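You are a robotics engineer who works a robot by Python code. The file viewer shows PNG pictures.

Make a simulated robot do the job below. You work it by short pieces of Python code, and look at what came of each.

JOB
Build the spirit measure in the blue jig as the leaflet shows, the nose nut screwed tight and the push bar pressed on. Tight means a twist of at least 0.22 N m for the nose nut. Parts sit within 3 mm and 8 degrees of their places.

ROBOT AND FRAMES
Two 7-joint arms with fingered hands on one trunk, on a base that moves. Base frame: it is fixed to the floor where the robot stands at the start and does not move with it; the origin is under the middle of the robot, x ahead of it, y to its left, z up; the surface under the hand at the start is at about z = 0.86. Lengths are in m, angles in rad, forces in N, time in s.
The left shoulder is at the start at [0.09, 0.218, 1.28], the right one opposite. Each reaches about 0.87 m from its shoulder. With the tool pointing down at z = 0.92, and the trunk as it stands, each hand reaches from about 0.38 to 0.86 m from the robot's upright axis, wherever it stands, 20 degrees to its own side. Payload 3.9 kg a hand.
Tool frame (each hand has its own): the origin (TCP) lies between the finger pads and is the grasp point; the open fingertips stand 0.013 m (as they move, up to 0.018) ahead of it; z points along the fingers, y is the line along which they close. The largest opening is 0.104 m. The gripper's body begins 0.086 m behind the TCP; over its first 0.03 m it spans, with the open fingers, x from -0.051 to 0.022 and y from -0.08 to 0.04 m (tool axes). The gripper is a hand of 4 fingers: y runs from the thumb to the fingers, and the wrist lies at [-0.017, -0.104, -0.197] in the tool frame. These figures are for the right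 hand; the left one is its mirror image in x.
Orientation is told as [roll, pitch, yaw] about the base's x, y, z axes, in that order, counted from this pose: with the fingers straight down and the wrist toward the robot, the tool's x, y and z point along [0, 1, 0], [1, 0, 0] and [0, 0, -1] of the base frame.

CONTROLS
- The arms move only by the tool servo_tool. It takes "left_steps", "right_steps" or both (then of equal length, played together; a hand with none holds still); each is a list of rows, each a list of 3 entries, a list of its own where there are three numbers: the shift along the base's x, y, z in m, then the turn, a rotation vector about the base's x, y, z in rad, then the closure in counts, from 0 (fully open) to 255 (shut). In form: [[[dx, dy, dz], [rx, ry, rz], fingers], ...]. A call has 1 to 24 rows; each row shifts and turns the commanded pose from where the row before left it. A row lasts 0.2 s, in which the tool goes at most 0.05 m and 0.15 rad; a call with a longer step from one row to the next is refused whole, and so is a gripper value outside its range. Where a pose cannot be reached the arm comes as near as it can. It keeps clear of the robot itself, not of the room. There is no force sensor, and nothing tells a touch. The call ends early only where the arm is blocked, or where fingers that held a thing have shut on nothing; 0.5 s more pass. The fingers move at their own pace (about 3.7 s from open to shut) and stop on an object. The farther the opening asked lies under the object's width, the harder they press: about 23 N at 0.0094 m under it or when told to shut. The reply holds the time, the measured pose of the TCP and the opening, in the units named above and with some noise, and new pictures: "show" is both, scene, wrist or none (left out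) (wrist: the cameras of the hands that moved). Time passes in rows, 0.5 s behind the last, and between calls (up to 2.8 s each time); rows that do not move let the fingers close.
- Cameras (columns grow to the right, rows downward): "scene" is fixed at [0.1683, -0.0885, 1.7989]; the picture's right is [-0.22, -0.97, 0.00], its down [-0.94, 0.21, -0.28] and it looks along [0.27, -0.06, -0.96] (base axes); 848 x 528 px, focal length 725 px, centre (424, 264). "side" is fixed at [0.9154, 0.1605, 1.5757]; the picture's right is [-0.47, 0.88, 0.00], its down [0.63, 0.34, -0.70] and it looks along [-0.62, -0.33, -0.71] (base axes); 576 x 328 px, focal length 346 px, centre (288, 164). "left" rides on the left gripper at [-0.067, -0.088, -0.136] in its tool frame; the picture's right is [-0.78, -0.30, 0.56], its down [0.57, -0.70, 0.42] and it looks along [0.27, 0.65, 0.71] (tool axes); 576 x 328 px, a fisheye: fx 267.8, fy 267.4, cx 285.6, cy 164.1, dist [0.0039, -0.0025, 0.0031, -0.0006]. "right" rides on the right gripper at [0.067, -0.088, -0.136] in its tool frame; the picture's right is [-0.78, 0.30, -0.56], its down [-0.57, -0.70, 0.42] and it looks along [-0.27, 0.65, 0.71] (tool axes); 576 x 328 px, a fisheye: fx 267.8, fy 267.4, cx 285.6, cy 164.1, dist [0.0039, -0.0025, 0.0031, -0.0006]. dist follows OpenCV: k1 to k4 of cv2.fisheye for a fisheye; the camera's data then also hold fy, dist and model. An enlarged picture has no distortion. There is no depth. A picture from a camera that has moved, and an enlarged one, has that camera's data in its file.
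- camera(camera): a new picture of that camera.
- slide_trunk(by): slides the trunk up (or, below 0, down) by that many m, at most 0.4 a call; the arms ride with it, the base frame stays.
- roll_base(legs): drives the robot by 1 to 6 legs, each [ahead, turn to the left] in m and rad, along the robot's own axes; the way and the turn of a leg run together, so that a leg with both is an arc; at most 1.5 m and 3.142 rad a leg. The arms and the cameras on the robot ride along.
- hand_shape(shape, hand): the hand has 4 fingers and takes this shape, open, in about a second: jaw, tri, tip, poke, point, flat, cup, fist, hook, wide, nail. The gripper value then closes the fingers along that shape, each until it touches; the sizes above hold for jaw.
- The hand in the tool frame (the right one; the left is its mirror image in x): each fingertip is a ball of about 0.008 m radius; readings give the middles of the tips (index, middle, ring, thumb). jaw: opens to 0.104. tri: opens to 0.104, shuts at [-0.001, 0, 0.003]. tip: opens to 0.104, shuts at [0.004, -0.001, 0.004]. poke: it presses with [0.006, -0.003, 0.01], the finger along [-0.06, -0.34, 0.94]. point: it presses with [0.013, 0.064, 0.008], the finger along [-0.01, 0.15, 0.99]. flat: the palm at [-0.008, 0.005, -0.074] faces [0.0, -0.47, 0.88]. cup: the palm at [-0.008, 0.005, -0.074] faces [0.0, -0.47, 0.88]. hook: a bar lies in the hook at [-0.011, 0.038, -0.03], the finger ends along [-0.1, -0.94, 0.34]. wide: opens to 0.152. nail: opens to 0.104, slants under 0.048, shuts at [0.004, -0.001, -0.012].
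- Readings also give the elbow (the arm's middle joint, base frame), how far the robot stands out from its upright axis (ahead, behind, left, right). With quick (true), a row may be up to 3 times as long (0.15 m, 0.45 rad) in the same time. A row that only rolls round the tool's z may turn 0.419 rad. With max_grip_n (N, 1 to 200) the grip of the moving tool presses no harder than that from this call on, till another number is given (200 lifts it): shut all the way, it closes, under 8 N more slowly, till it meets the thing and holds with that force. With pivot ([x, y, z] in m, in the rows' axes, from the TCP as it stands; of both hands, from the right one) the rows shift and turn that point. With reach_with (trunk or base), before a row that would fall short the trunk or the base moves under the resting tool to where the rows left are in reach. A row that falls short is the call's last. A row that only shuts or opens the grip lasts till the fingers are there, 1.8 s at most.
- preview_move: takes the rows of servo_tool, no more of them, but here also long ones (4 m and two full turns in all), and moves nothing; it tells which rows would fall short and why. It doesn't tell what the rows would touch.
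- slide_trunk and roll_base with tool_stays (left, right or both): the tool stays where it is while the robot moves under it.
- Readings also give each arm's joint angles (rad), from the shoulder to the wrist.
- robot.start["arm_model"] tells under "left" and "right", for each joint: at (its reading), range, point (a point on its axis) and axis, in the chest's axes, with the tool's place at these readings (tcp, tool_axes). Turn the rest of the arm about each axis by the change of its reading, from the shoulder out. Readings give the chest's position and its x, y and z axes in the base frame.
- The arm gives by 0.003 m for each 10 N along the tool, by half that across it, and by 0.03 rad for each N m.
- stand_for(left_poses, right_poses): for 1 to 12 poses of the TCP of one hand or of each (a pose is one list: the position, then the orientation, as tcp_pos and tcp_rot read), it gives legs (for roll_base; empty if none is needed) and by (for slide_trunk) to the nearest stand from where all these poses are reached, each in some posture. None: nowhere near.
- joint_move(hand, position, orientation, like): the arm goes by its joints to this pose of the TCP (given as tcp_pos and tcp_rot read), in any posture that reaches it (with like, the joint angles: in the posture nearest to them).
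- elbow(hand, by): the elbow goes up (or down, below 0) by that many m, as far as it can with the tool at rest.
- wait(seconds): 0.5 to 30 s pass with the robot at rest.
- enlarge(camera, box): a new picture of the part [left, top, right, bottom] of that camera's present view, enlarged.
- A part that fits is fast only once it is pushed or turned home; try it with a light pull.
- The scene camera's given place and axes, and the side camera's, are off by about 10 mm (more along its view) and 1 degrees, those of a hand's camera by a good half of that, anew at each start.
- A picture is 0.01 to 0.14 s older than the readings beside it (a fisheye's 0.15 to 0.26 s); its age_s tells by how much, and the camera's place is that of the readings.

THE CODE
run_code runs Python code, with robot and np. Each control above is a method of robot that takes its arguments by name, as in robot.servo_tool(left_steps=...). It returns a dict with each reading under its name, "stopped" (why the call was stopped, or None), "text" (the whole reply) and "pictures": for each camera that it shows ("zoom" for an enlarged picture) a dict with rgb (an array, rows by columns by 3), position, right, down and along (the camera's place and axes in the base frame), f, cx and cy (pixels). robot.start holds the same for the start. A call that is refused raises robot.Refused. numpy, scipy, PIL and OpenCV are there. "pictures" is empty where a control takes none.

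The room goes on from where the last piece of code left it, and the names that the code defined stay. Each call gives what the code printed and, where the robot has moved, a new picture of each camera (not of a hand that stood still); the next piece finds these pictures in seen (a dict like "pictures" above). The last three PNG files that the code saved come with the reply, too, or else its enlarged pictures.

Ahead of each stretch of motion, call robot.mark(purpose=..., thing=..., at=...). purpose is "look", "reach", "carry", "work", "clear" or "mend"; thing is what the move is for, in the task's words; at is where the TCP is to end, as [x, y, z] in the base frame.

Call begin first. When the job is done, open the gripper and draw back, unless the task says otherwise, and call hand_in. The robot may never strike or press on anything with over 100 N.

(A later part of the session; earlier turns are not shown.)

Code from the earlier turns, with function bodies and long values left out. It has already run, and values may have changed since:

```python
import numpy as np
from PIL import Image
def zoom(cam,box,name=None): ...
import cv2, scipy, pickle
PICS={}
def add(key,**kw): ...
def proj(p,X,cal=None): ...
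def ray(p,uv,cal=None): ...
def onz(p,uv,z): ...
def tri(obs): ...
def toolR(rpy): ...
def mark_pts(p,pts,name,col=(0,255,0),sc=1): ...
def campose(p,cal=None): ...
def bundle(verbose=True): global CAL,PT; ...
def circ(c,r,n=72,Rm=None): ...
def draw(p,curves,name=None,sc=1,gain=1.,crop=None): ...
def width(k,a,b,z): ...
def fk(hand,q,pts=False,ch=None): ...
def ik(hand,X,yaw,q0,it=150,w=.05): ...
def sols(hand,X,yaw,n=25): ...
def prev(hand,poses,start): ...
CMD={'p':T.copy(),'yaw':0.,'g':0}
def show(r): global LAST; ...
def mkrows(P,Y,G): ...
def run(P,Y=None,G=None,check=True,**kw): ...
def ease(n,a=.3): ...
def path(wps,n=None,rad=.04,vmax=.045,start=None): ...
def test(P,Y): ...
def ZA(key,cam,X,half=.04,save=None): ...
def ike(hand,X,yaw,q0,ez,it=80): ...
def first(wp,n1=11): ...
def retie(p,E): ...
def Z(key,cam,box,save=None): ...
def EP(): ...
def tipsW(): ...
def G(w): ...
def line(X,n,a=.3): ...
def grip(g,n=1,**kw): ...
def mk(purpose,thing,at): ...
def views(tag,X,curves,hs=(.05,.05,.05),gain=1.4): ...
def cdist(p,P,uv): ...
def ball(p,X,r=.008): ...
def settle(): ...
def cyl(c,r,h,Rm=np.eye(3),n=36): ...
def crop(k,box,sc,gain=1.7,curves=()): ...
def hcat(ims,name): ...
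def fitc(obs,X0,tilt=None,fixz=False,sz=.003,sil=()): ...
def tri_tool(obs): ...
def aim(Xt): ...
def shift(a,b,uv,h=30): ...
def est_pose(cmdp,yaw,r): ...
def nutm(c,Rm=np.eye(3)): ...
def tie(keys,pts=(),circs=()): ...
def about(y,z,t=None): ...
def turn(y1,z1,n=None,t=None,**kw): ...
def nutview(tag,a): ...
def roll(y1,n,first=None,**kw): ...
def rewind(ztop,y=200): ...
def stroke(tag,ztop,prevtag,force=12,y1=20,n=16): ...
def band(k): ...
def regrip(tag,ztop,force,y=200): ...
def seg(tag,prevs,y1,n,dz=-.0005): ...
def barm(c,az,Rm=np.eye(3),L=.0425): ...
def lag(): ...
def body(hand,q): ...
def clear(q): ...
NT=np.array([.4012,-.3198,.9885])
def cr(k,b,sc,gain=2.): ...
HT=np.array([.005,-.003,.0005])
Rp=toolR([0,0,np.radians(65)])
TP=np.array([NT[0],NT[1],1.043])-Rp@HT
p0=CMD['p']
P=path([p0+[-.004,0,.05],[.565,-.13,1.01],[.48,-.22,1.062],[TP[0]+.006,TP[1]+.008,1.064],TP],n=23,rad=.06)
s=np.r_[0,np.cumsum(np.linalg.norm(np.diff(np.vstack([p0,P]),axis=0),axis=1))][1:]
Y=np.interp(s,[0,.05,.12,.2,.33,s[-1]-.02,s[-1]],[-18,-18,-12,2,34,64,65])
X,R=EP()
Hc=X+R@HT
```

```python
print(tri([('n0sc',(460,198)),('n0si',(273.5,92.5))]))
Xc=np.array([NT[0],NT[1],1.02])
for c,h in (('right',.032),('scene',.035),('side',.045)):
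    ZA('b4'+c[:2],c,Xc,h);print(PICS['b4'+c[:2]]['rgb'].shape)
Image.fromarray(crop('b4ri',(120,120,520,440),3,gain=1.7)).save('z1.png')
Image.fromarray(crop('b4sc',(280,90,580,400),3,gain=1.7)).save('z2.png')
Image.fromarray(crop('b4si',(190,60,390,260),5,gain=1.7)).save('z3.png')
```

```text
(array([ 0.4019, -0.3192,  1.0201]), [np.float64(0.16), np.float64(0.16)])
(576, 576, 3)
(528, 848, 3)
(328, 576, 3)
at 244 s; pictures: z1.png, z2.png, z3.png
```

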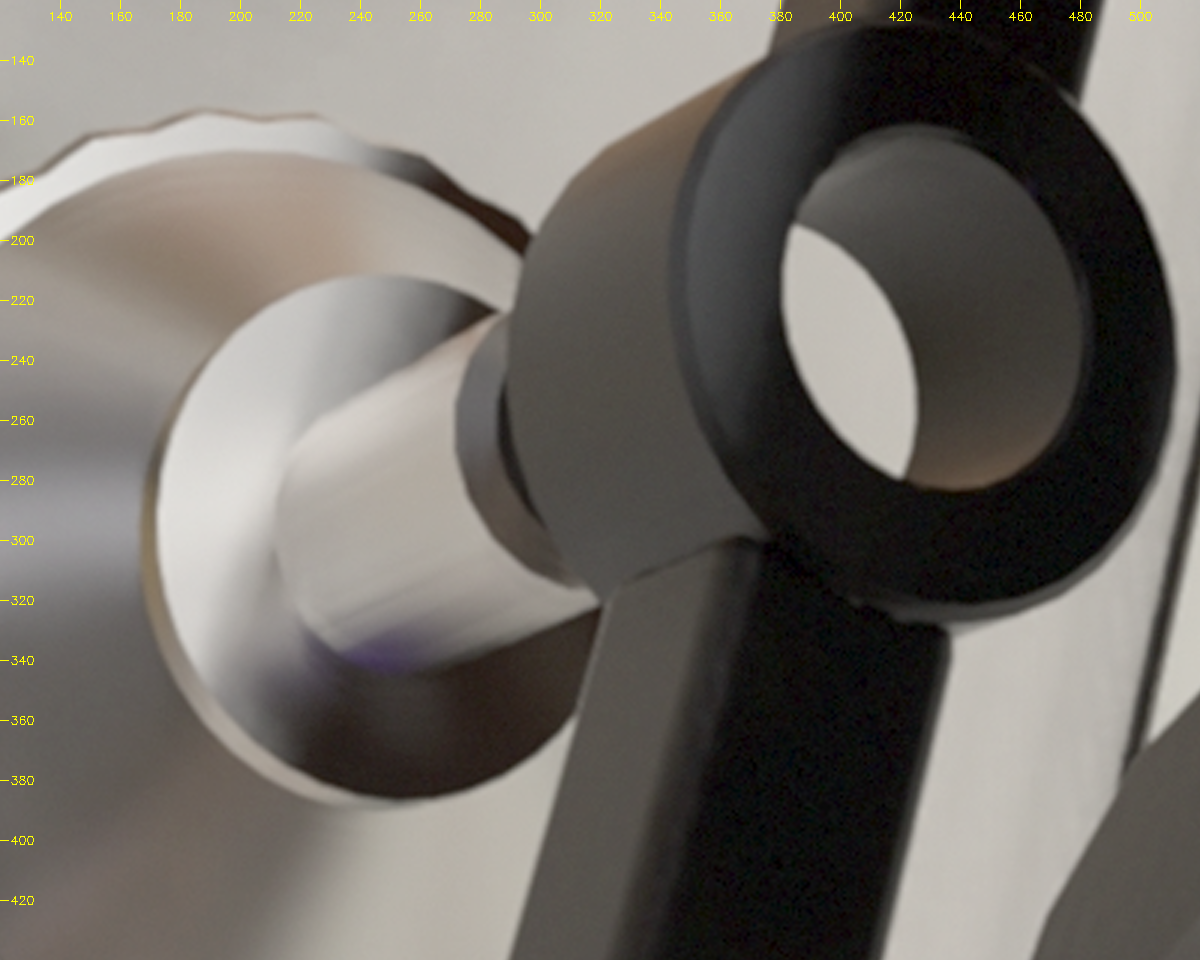

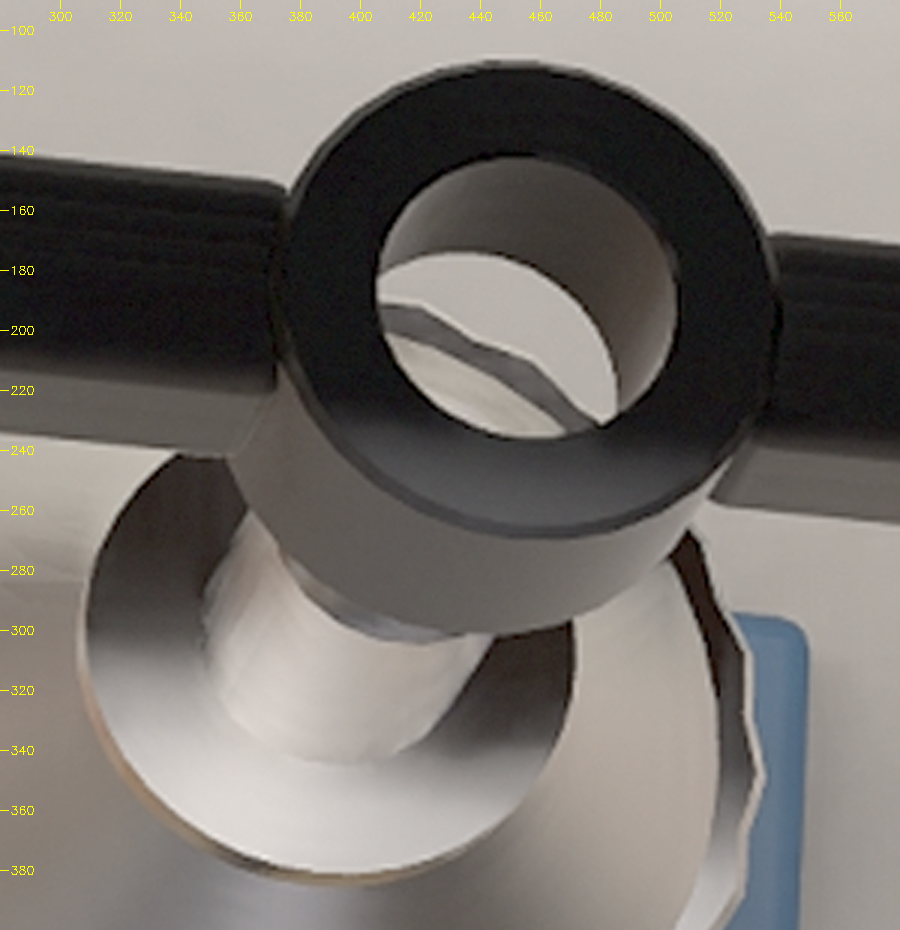

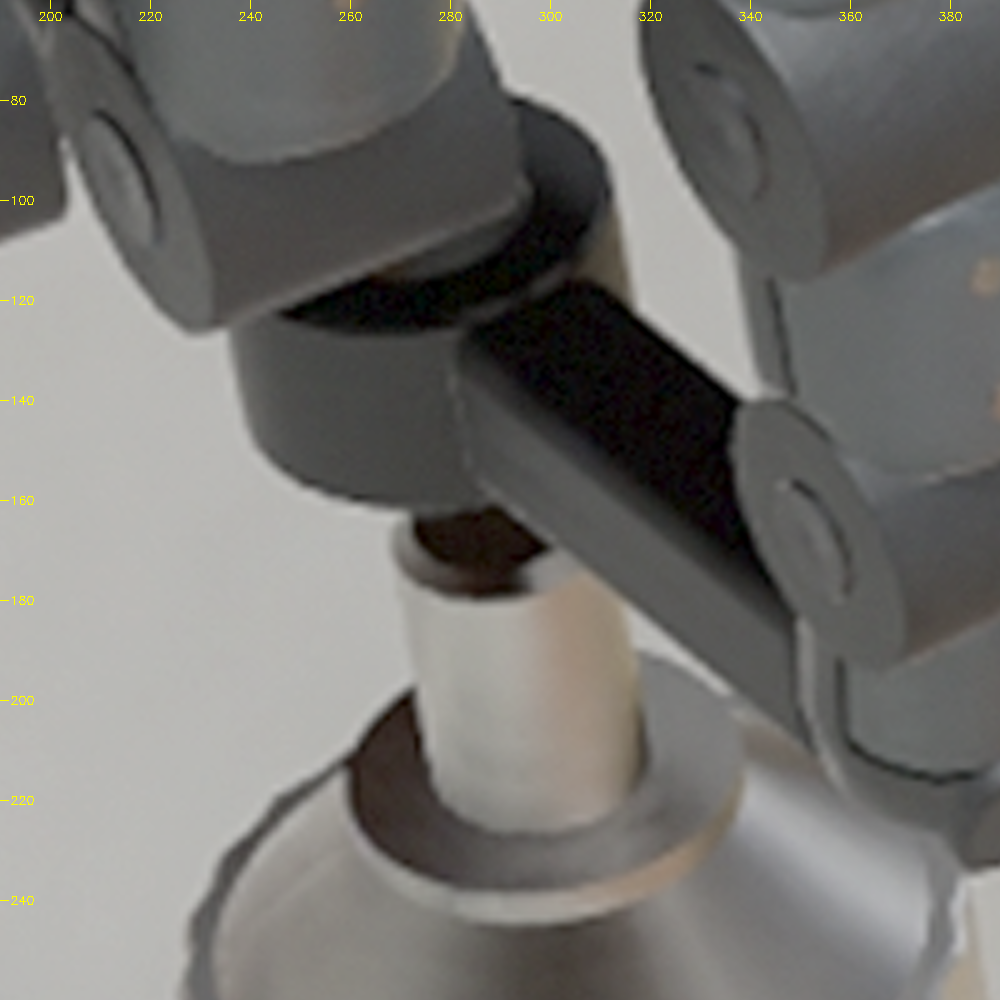

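```python
ri=lambda L:[(120+a/3,120+b/3) for a,b in L]
sc_=lambda L:[(280+a/3,90+b/3) for a,b in L]
si=lambda L:[(190+a/5,60+b/5) for a,b in L]
hub={'ri':[('b4ri',.0064,0,ri([(782,285),(915,124),(1093,335),(955,492),(835,160),(830,428)])),
           ('b4ri',.0064,-.012,ri([(800,225),(870,275),(918,400),(908,470)])),
           ('b4ri',.011,-.0003,ri([(1176,360),(1130,185),(1120,540),(960,622),(669,270),(715,112)])),
           ('b4ri',.011,-.0117,ri([(507,350),(570,182),(545,520)]))],
     'sc':[('b4sc',.0064,0,sc_([(377,295),(525,155),(679,300),(535,438)])),
           ('b4sc',.0064,-.012,sc_([(460,252),(560,287),(619,400),(385,271)])),
           ('b4sc',.011,-.0003,sc_([(520,60),(782,310),(535,538),(271,290)])),
           ('b4sc',.011,-.0117,sc_([(480,634),(600,607),(290,555),(690,525)]))],
     'si':[('b4si',.011,-.0003,si([(400,335),(611,190),(520,95),(300,324)])),
           ('b4si',.011,-.0117,si([(400,511),(300,487),(252,430)]))]}
nut={'ri':[('b4ri',.0108,0,ri([(157,520),(385,275),(405,800),(230,340),(225,715),(560,725)])),
           ('b4ri',.006,0,ri([(274,525),(330,650),(310,420)])),
           ('b4ri',.006,.0165,ri([(455,420),(500,548),(490,330)]))],
     'sc':[('b4sc',.0108,0,sc_([(85,630),(335,874),(576,655),(160,465),(500,815)])),
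           ('b4sc',.006,0,sc_([(202,625),(335,765)])),
           ('b4sc',.006,.0165,sc_([(410,643),(320,605)]))],
     'si':[('b4si',.0108,0,si([(349,785),(535,893),(742,755),(660,660),(400,700)])),
           ('b4si',.006,0,si([(535,832),(432,790),(648,755)])),
           ('b4si',.006,.0165,si([(392,550),(480,598),(570,577)]))]}
for cams in (('sc','si'),('ri','sc','si'),('ri',)):
    print(cams)
    H,RH=fitc(sum([hub[c] for c in cams],[]),Hc,tilt=.2,sz=.01)
    N,RN=fitc(sum([nut[c] for c in cams],[]),[.402,-.3193,1.002],tilt=.02,sz=.01)
    print('  hub bottom - spigot top mm',((H-RH[:,2]*.012-N-RN[:,2]*.018)*1000).round(2),' hub top',((H-N-RN[:,2]*.018)*1000).round(2))
```

```text
('sc', 'si')
fit [ 0.4032 -0.32    1.0432] tilt deg [-0.1  0.2] res [ 0.5  1.1  0.9  0.1  1.1  0.7  0.7  1.4  0.3  0.  -1.  -0.4  1.8  1.2  2.2  0.3 -0.4  0.4  0.2 -0.9  1.9  1.3 -1.6]
fit [ 0.4017 -0.3192  1.0026] tilt deg [0.8 0.1] res [ 1.9  1.9  2.2  2.   0.8 -1.5 -0.8 -0.9 -0.8 -0.6  1.   1.8 -0.8 -1.2 -0.1  0.6  0.1 -1.5 -1.3  0.1]
  hub bottom - spigot top mm [ 1.43 -0.59 10.54]  hub top [ 1.47 -0.57 22.54]
('ri', 'sc', 'si')
fit [ 0.4035 -0.3201  1.0437] tilt deg [0.7 0.2] res [-1.1  2.2  5.   2.5 -1.3  1.   0.6  2.4  4.2  4.8  0.3 -0.8  1.   0.7 -2.7 -2.9  0.6 -1.7  1.4  1.8 -2.   0.   3.3 -1.7 -1.2  1.  -1.1 -2.7 -0.8  2.2  0.8
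  4.6  3.7  4.4  2.   1.1  1.5 -0.6  0.1  3.   1.9 -1.6]
fit [ 0.402  -0.3193  1.0028] tilt deg [-0.2  0.9] res [ 0.1  0.8  2.4 -0.7  1.4  2.7 -3.4 -0.6 -1.2 -2.7 -1.1 -2.6  2.6  4.5  0.9  1.1  2.1 -0.8  1.7  2.5  0.6 -1.8  0.7  2.9 -0.7 -2.5 -0.2 -0.4  1.2 -2.3 -2.3
 -0.3]
  hub bottom - spigot top mm [ 1.17 -0.66 10.91]  hub top [ 1.21 -0.8  22.91]
('ri',)
fit [ 0.4032 -0.3204  1.0445] tilt deg [ 0.7 -0.4] res [ 0.   2.8  2.9  1.1  0.1  1.1  0.3  0.9  1.6  2.1 -2.2 -2.7 -1.6 -0.9 -2.  -1.7  2.  -0.   2. ]
fit [ 0.4008 -0.3201  1.0058] tilt deg [0.2 0.8] res [ 1.  -0.3  0.1  0.   1.2 -0.8 -1.8 -0.6  0.   0.  -0.3 -0.2]
  hub bottom - spigot top mm [ 2.15 -0.05  8.67]  hub top [ 2.08 -0.21 20.67]
at 244 s; pictures: none, as the robot has not moved
```

```python
p0=CMD['p'].copy();d=np.array([-.0014,.0006,0])
P=[p0+.5*d+[0,0,-.002],p0+d+[0,0,-.005],p0+d+[0,0,-.008],p0+d+[0,0,-.0105],p0+d+[0,0,-.0125],p0+d+[0,0,-.0145]]
run(P);settle()
X1,R1=EP();print((X1-X)*1000)
Hp=np.array([.4033,-.32,1.0433])+X1-X
Xc=np.array([NT[0],NT[1],1.015])
views('b5',Xc,[circ(Hp,.011,24),circ([.4018,-.3192,1.0027],.011,24)],hs=(.045,.045,.05),gain=1.7)
```

```text
t 245.4 stop None cmd [ 0.4056 -0.3186  1.029 ] 65.0 err mm [ 0.5 -0.5 -0.7] rot err [-0.002 -0.001  0.001] w 0.0854
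  tips [[0.0115, 0.0453, 0.0051], [-0.0112, -0.0014, -0.057], [-0.0301, -0.0055, -0.0639], [0.001, -0.0513, 0.0032]] q [1.0, 2.066, -1.232, 2.3, 2.353, -0.733, -1.007] chest [0.0001, -0.0002, 1.2644]
t 245.9 stop None cmd [ 0.4056 -0.3186  1.029 ] 65.0 err mm [ 0.4 -0.5 -0.6] rot err [-0.002 -0.001  0.001] w 0.0854
  tips [[0.0115, 0.0453, 0.0051], [-0.0112, -0.0014, -0.057], [-0.0301, -0.0055, -0.0639], [0.0002, -0.051, 0.0035]] q [1.0, 2.066, -1.232, 2.3, 2.353, -0.733, -1.005] chest [0.0, -0.0002, 1.2644]
[ -2.3748   0.1815 -15.1665]
at 246 s; pictures: scene, right, side, z1.png, z2.png, z3.png
```

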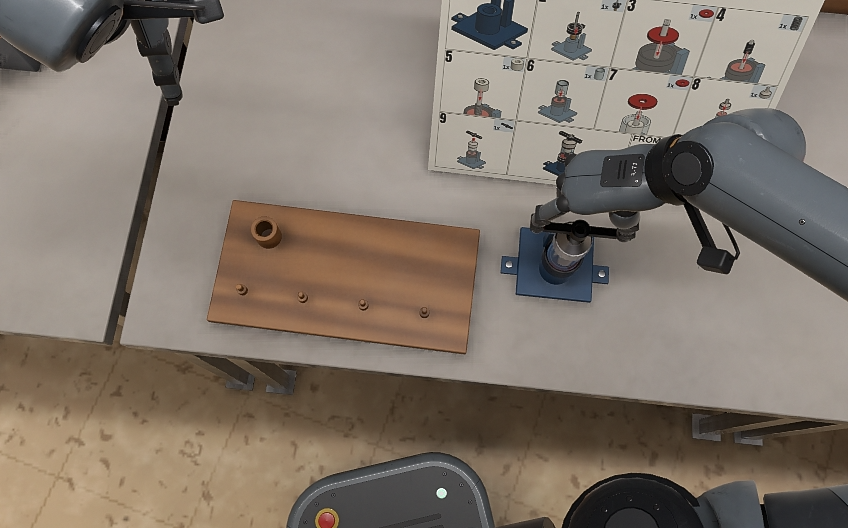

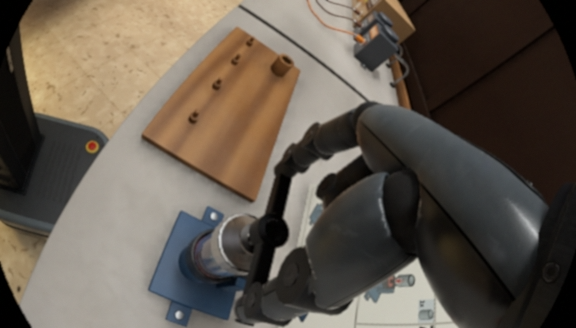

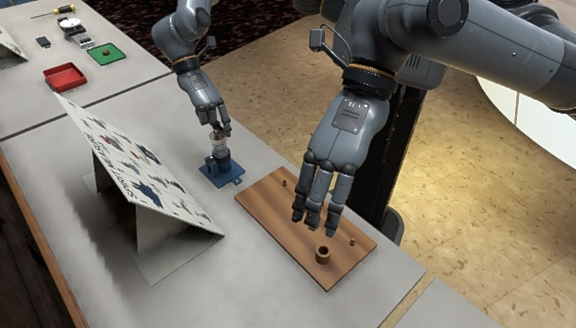

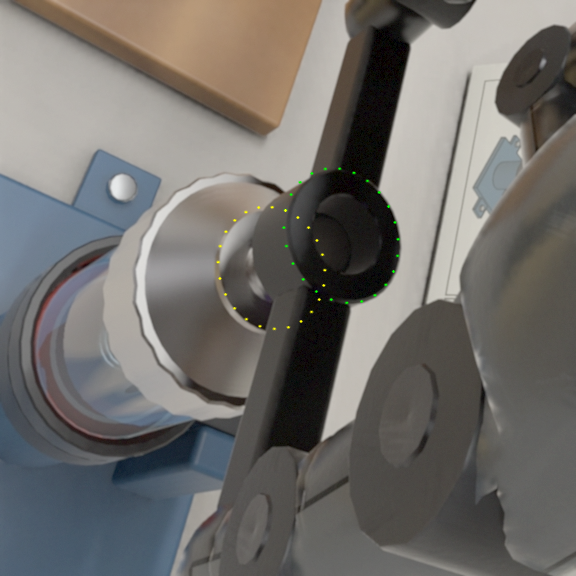

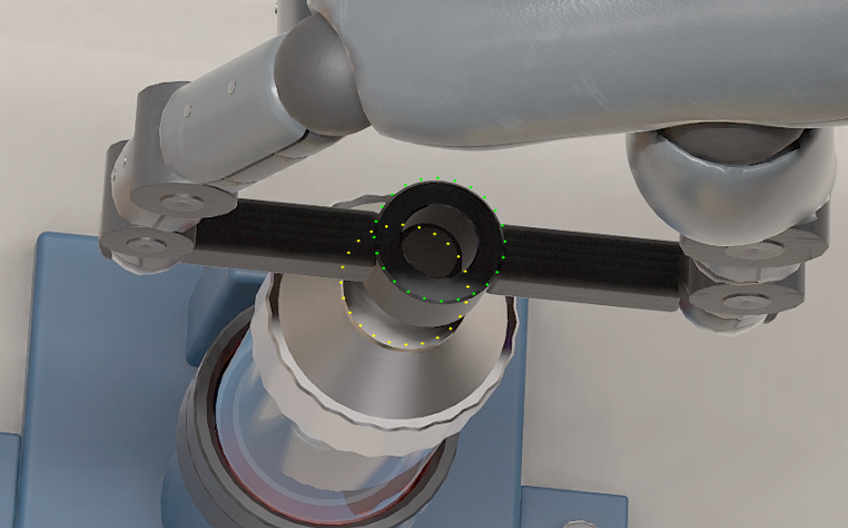

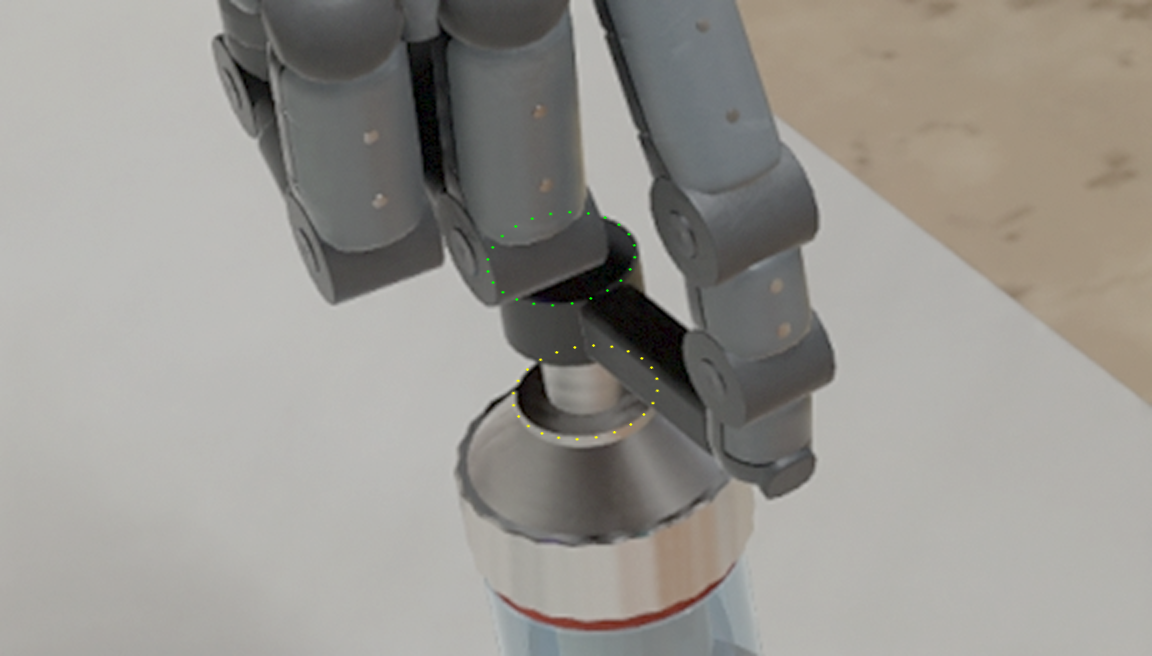

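```python
p0=CMD['p'].copy();d=np.array([.0007,.0003,0])
mk('work','push bar',p0+d+[0,0,-.0135])
P=[p0+d*min(1,(i+1)/2)+[0,0,-z] for i,z in enumerate([.0015,.004,.007,.0095,.011,.0125,.0135])]
run(P,max_grip_n=23);settle()
X2,R2=EP();print((X2-X1)*1000)
Hp=np.array([.4033,-.32,1.0433])+X2-X
views('b6',Xc,[circ(Hp,.011,24),circ([.4018,-.3192,1.0027],.011,24)],hs=(.045,.045,.05),gain=1.7)
```

```text
t 247.7 stop None cmd [ 0.4063 -0.3183  1.0155] 65.0 err mm [ 1.  -0.1  0.9] rot err [-0.004  0.001  0.001] w 0.0852
  tips [[0.0115, 0.0453, 0.0051], [-0.0112, -0.0014, -0.057], [-0.0301, -0.0055, -0.0639], [-0.0006, -0.0513, 0.003]] q [0.979, 2.042, -1.244, 2.297, 2.323, -0.703, -1.004] chest [-0.0001, 0.0005, 1.2631]
t 248.2 stop None cmd [ 0.4063 -0.3183  1.0155] 65.0 err mm [ 0.7 -0.1  0.9] rot err [-0.004  0.001  0.001] w 0.0852
  tips [[0.0115, 0.0453, 0.0051], [-0.0112, -0.0014, -0.057], [-0.0301, -0.0055, -0.0639], [0.0005, -0.0513, 0.0031]] q [0.977, 2.044, -1.244, 2.299, 2.325, -0.703, -1.007] chest [0.0002, 0.0007, 1.2631]
[  0.1834   0.8055 -12.8513]
at 248 s; pictures: scene, right, side, z1.png, z2.png, z3.png
```

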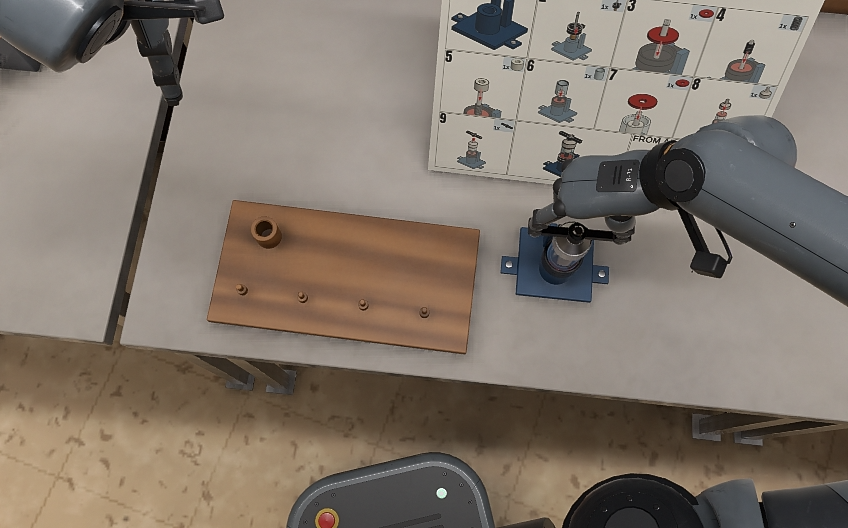

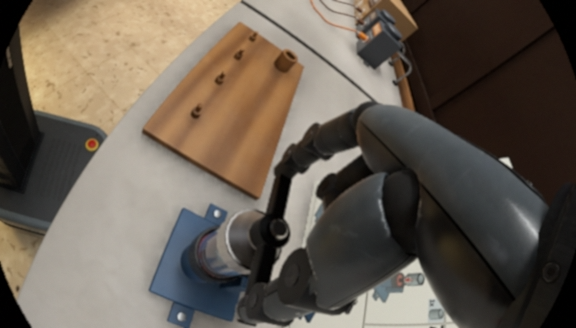

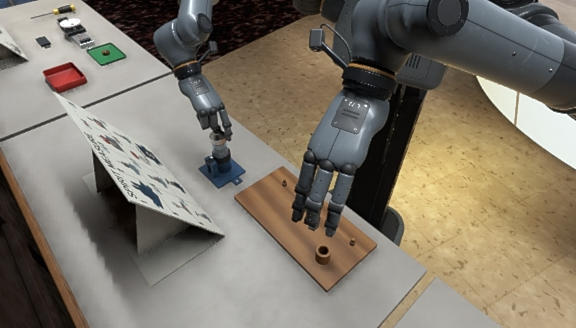

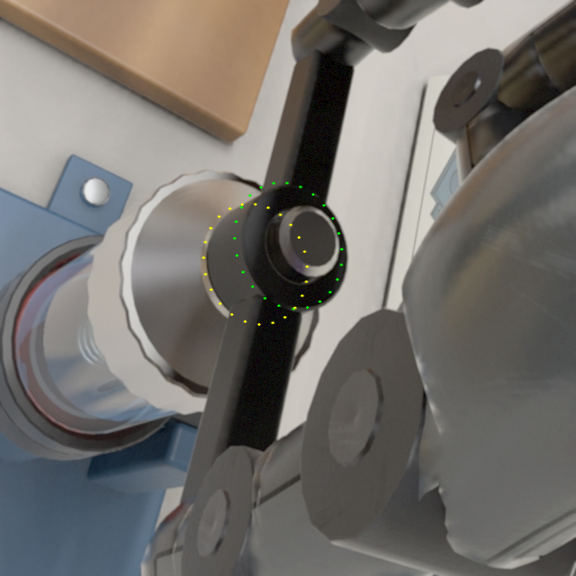

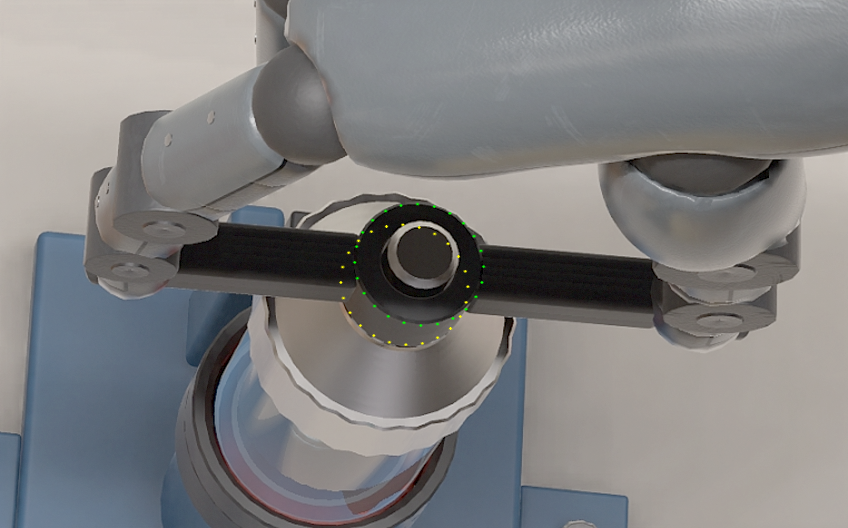

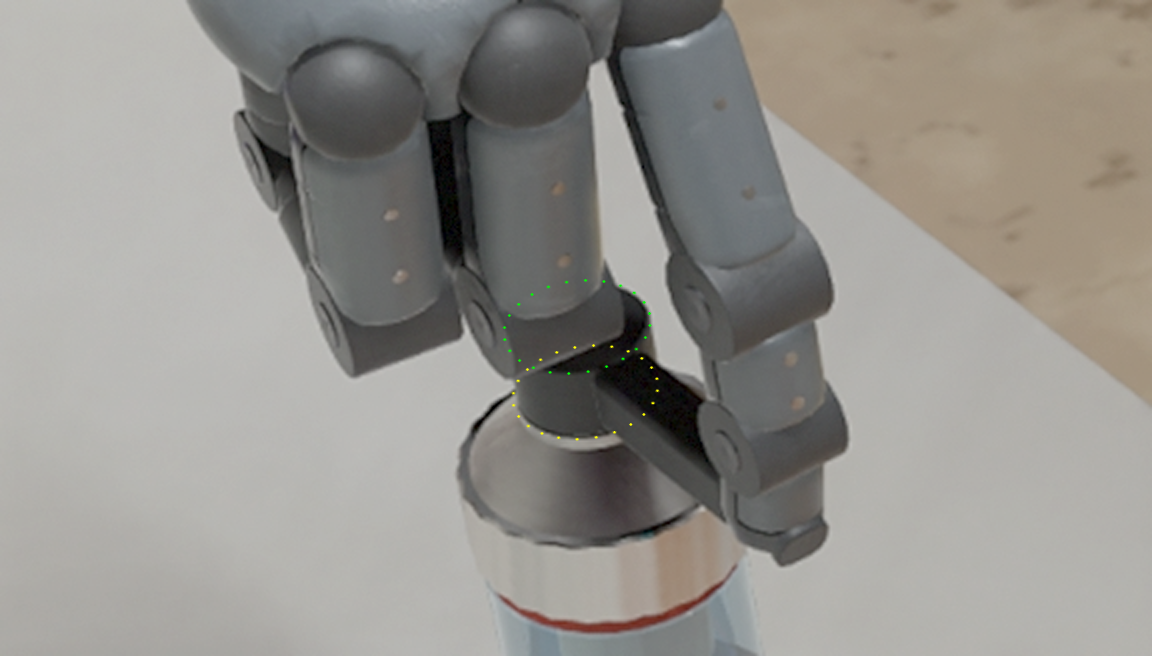

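```python
pS=CMD['p'].copy()
mk('work','push bar',pS+[0,0,-.001])
run([pS+[0,0,-z] for z in (.0012,.0026,.004,.005,.005)]);settle()
X3,R3=EP();print((X3-X2)*1000)
views('b7',Xc,[],hs=(.045,.045,.05),gain=1.7)
print('hub side',shift(PICS['b6si'],PICS['b7si'],(320,197),10),'finger side',shift(PICS['b6si'],PICS['b7si'],(385,225),25),'nut side',shift(PICS['b6si'],PICS['b7si'],(270,285),30))
```

```text
t 249.3 stop None cmd [ 0.4063 -0.3183  1.0105] 65.0 err mm [ 1.6 -0.3  5.8] rot err [-0.007  0.001  0.003] w 0.0852
  tips [[0.0115, 0.0453, 0.0051], [-0.0112, -0.0014, -0.057], [-0.0301, -0.0055, -0.0639], [0.0005, -0.0513, 0.0031]] q [0.976, 2.037, -1.246, 2.292, 2.323, -0.7, -1.012] chest [-0.0012, 0.0007, 1.2636]
t 249.8 stop None cmd [ 0.4063 -0.3183  1.0105] 65.0 err mm [ 1.6 -0.3  5.8] rot err [-0.006  0.004  0.001] w 0.0852
  tips [[0.0115, 0.0453, 0.0051], [-0.0112, -0.0014, -0.057], [-0.0301, -0.0055, -0.0639], [0.0005, -0.0513, 0.0031]] q [0.976, 2.037, -1.246, 2.293, 2.325, -0.7, -1.012] chest [-0.001, 0.0006, 1.2636]
[ 1.4737 -0.0161 -1.0045]
hub side (array([15.848 , 14.1588], dtype=float32), 0.98) finger side (array([0.2156, 4.0093], dtype=float32), 0.97) nut side (array([-0.4828,  0.3854], dtype=float32), 0.99)
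at 250 s; pictures: scene, side, z1.png, z2.png, z3.png
```

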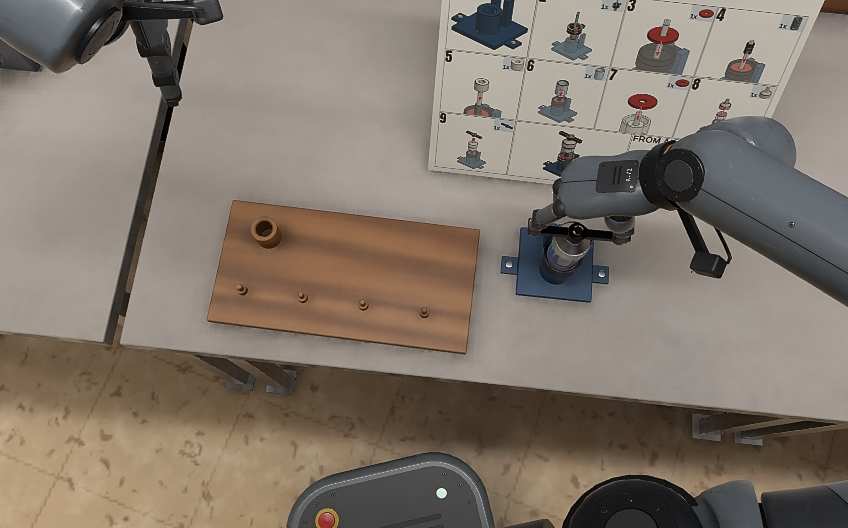

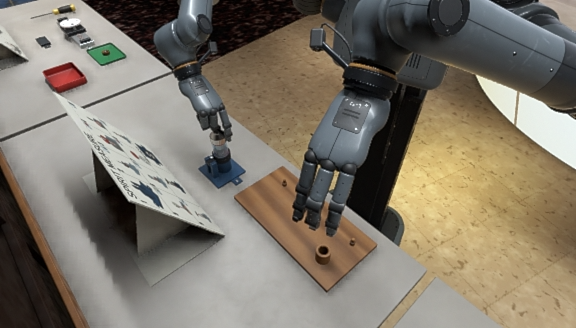

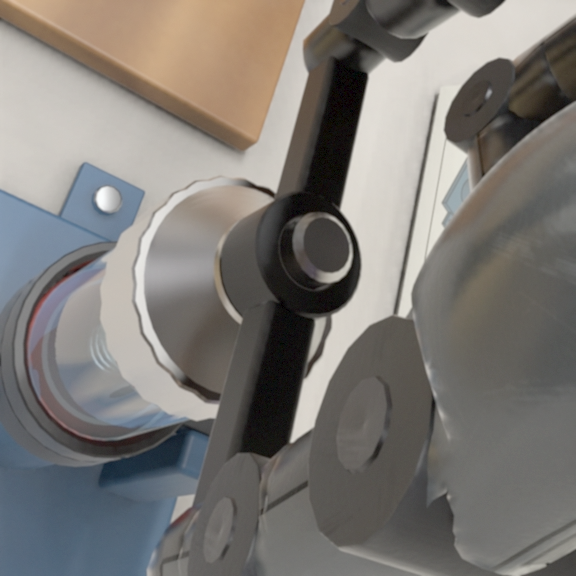

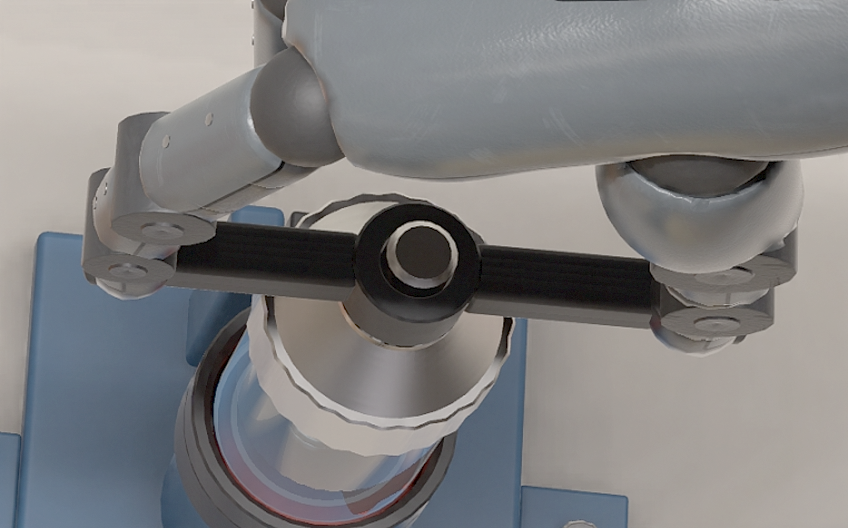

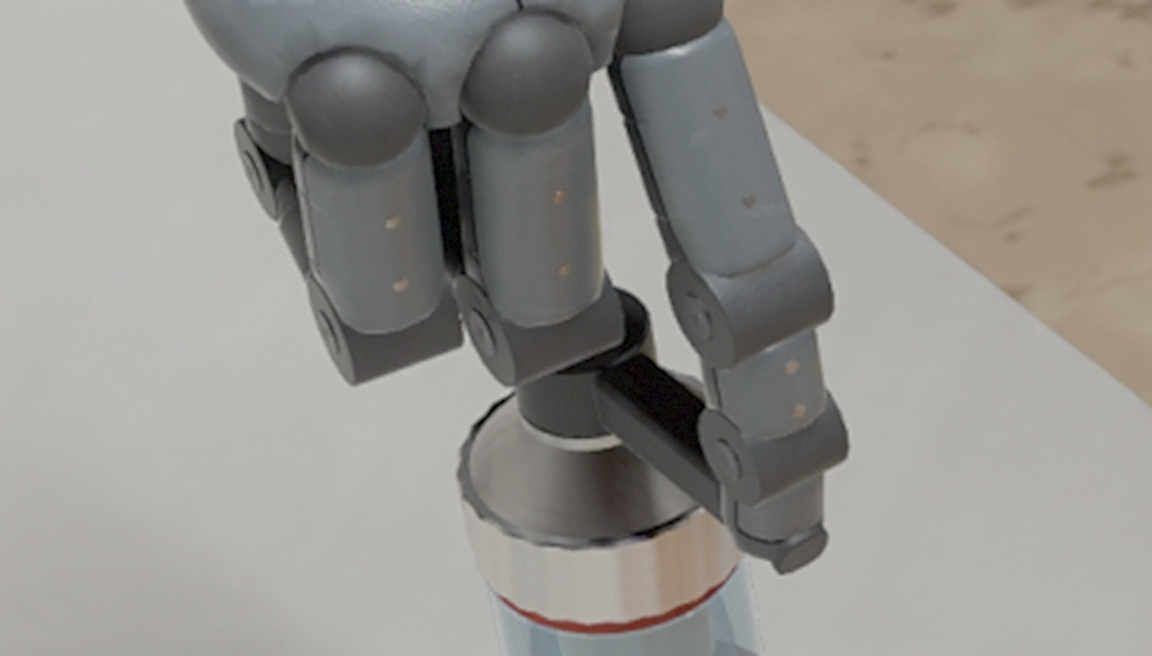

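```python
mk('work','push bar',pS+[0,0,.0025])
run([pS+[0,0,z] for z in (-.003,-.001,.001,.0025)]);settle()
X4,R4=EP();print((X4-X2)*1000)
views('b8',Xc,[],hs=(.045,.045,.05),gain=1.7)
print('finger side',shift(PICS['b7si'],PICS['b8si'],(385,225),25),'nut side',shift(PICS['b7si'],PICS['b8si'],(270,285),30))
```

```text
t 250.9 stop None cmd [ 0.4063 -0.3183  1.018 ] 65.0 err mm [ 1.2  1.  -0.1] rot err [ 0.    -0.001  0.004] w 0.0852
  tips [[0.0115, 0.0453, 0.0051], [-0.0112, -0.0014, -0.057], [-0.0301, -0.0055, -0.0639], [0.0007, -0.0505, 0.003]] q [0.979, 2.046, -1.241, 2.299, 2.332, -0.707, -1.011] chest [0.0018, 0.0002, 1.2622]
t 251.4 stop None cmd [ 0.4063 -0.3183  1.018 ] 65.0 err mm [1.3 1.  0.1] rot err [-0.002 -0.001  0.004] w 0.0852
  tips [[0.0115, 0.0453, 0.0051], [-0.0112, -0.0014, -0.057], [-0.0301, -0.0055, -0.0639], [0.0007, -0.0505, 0.003]] q [0.979, 2.046, -1.241, 2.299, 2.332, -0.707, -1.011] chest [0.0016, 0.0003, 1.2624]
[0.2006 0.7725 1.7418]
finger side (array([ 0.6531, -6.4222], dtype=float32), 0.96) nut side (array([ 2.2696, -2.2576], dtype=float32), 0.98)
at 251 s; pictures: scene, side, z1.png, z2.png, z3.png
```

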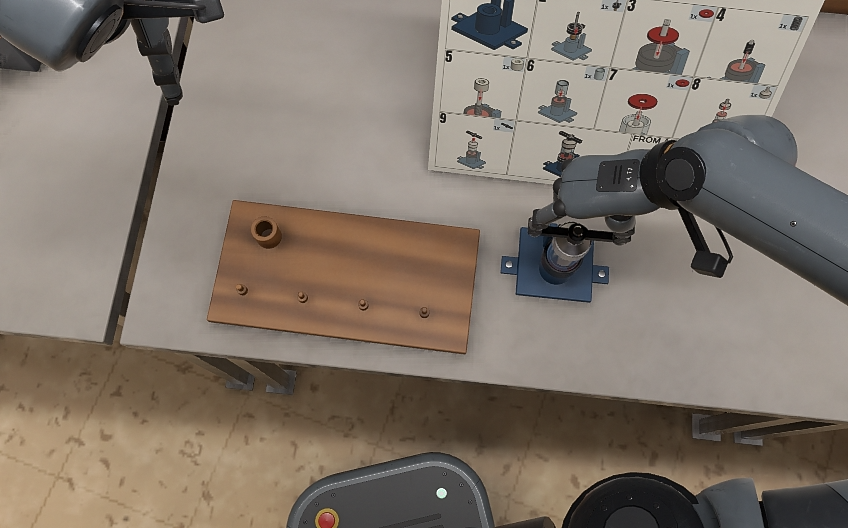

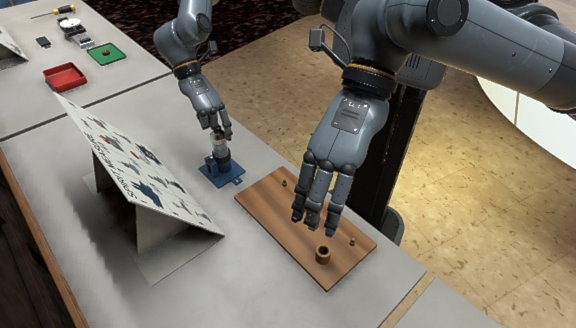

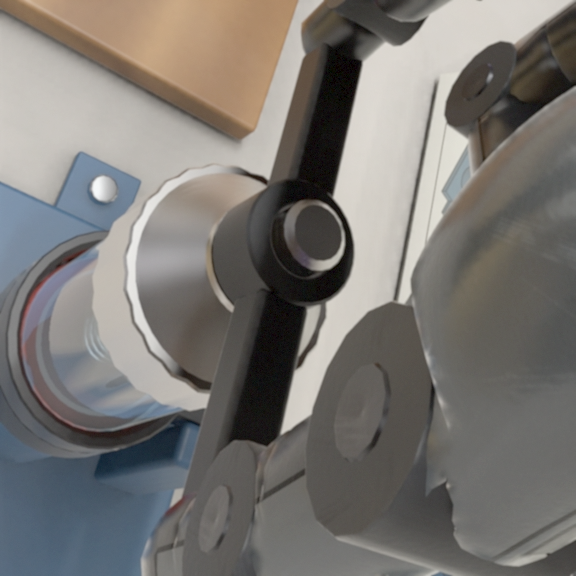

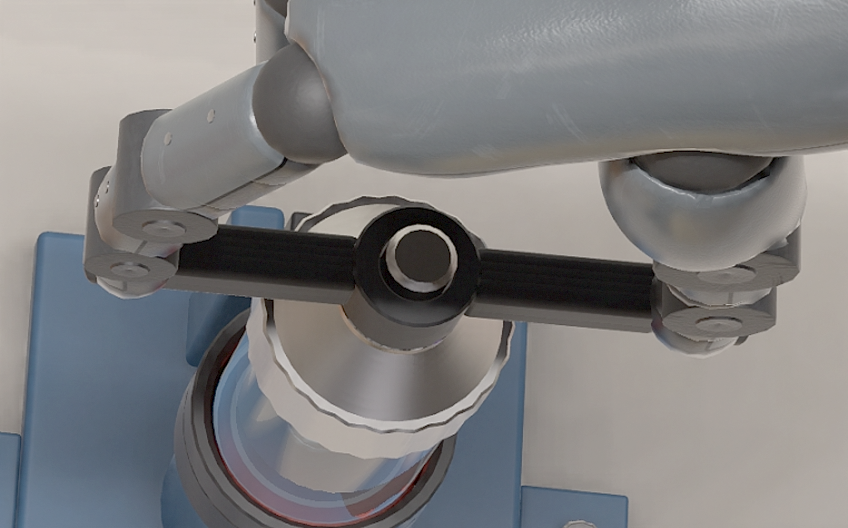

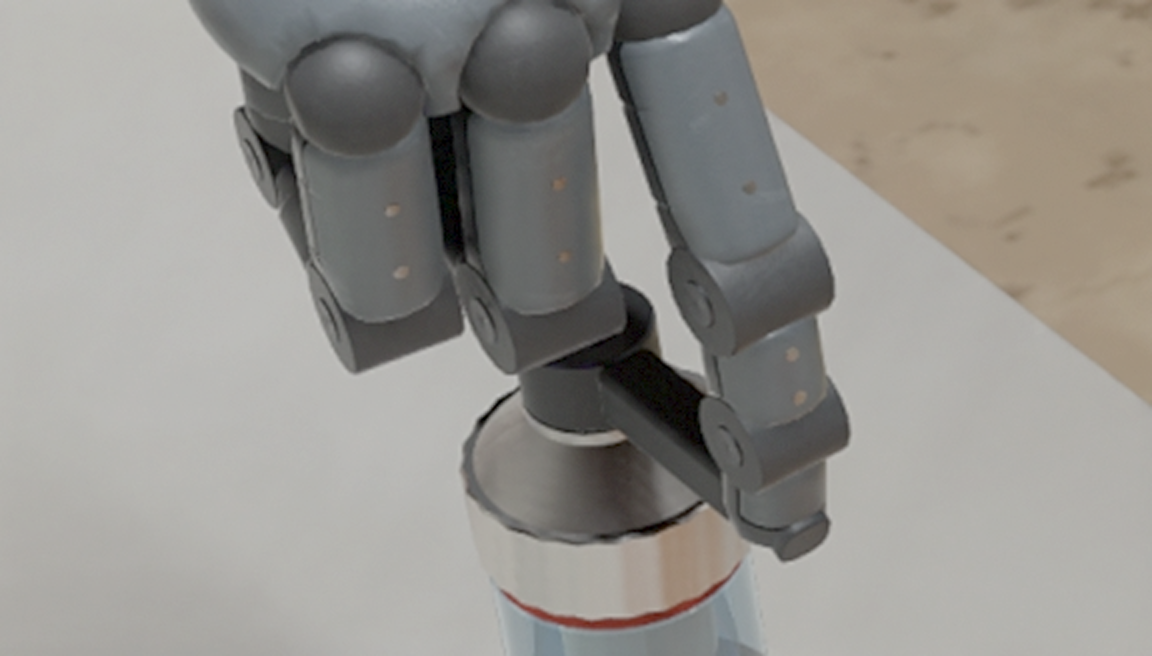

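```python
mk('work','push bar',pS+[0,0,.0045])
run([pS+[0,0,z] for z in (.0036,.0045)]);settle()
X5,R5=EP();print((X5-X4)*1000)
views('b9',Xc,[],hs=(.045,.045,.05),gain=1.7)
print('finger side',shift(PICS['b8si'],PICS['b9si'],(385,225),25),'nut side',shift(PICS['b8si'],PICS['b9si'],(270,285),30))
hcat([crop(k,(220,130,400,328),3,gain=1.7) for k in ('b7si','b8si','b9si')],'z3.png')
```

```text
t 252.0 stop None cmd [ 0.4063 -0.3183  1.02  ] 65.0 err mm [ 1.4  0.9 -2.1] rot err [-0.002 -0.001  0.004] w 0.0852
  tips [[0.0115, 0.0453, 0.0051], [-0.0112, -0.0014, -0.057], [-0.0301, -0.0055, -0.0639], [0.0007, -0.0505, 0.003]] q [0.981, 2.047, -1.239, 2.299, 2.335, -0.709, -1.011] chest [0.0016, 0.0003, 1.2624]
t 252.5 stop None cmd [ 0.4063 -0.3183  1.02  ] 65.0 err mm [ 1.5  0.9 -2.1] rot err [-0.002 -0.001  0.004] w 0.0852
  tips [[0.0115, 0.0453, 0.0051], [-0.0112, -0.0014, -0.057], [-0.0301, -0.0055, -0.0639], [0.0007, -0.0505, 0.003]] q [0.981, 2.047, -1.239, 2.299, 2.335, -0.71, -1.011] chest [0.0016, 0.0003, 1.2624]
[0.1984 0.2545 0.8635]
finger side (array([-1.5175, -3.8788], dtype=float32), 0.94) nut side (array([-0.8006, -3.2305], dtype=float32), 0.98)
at 253 s; pictures: scene, side, z1.png, z2.png, z3.png
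```

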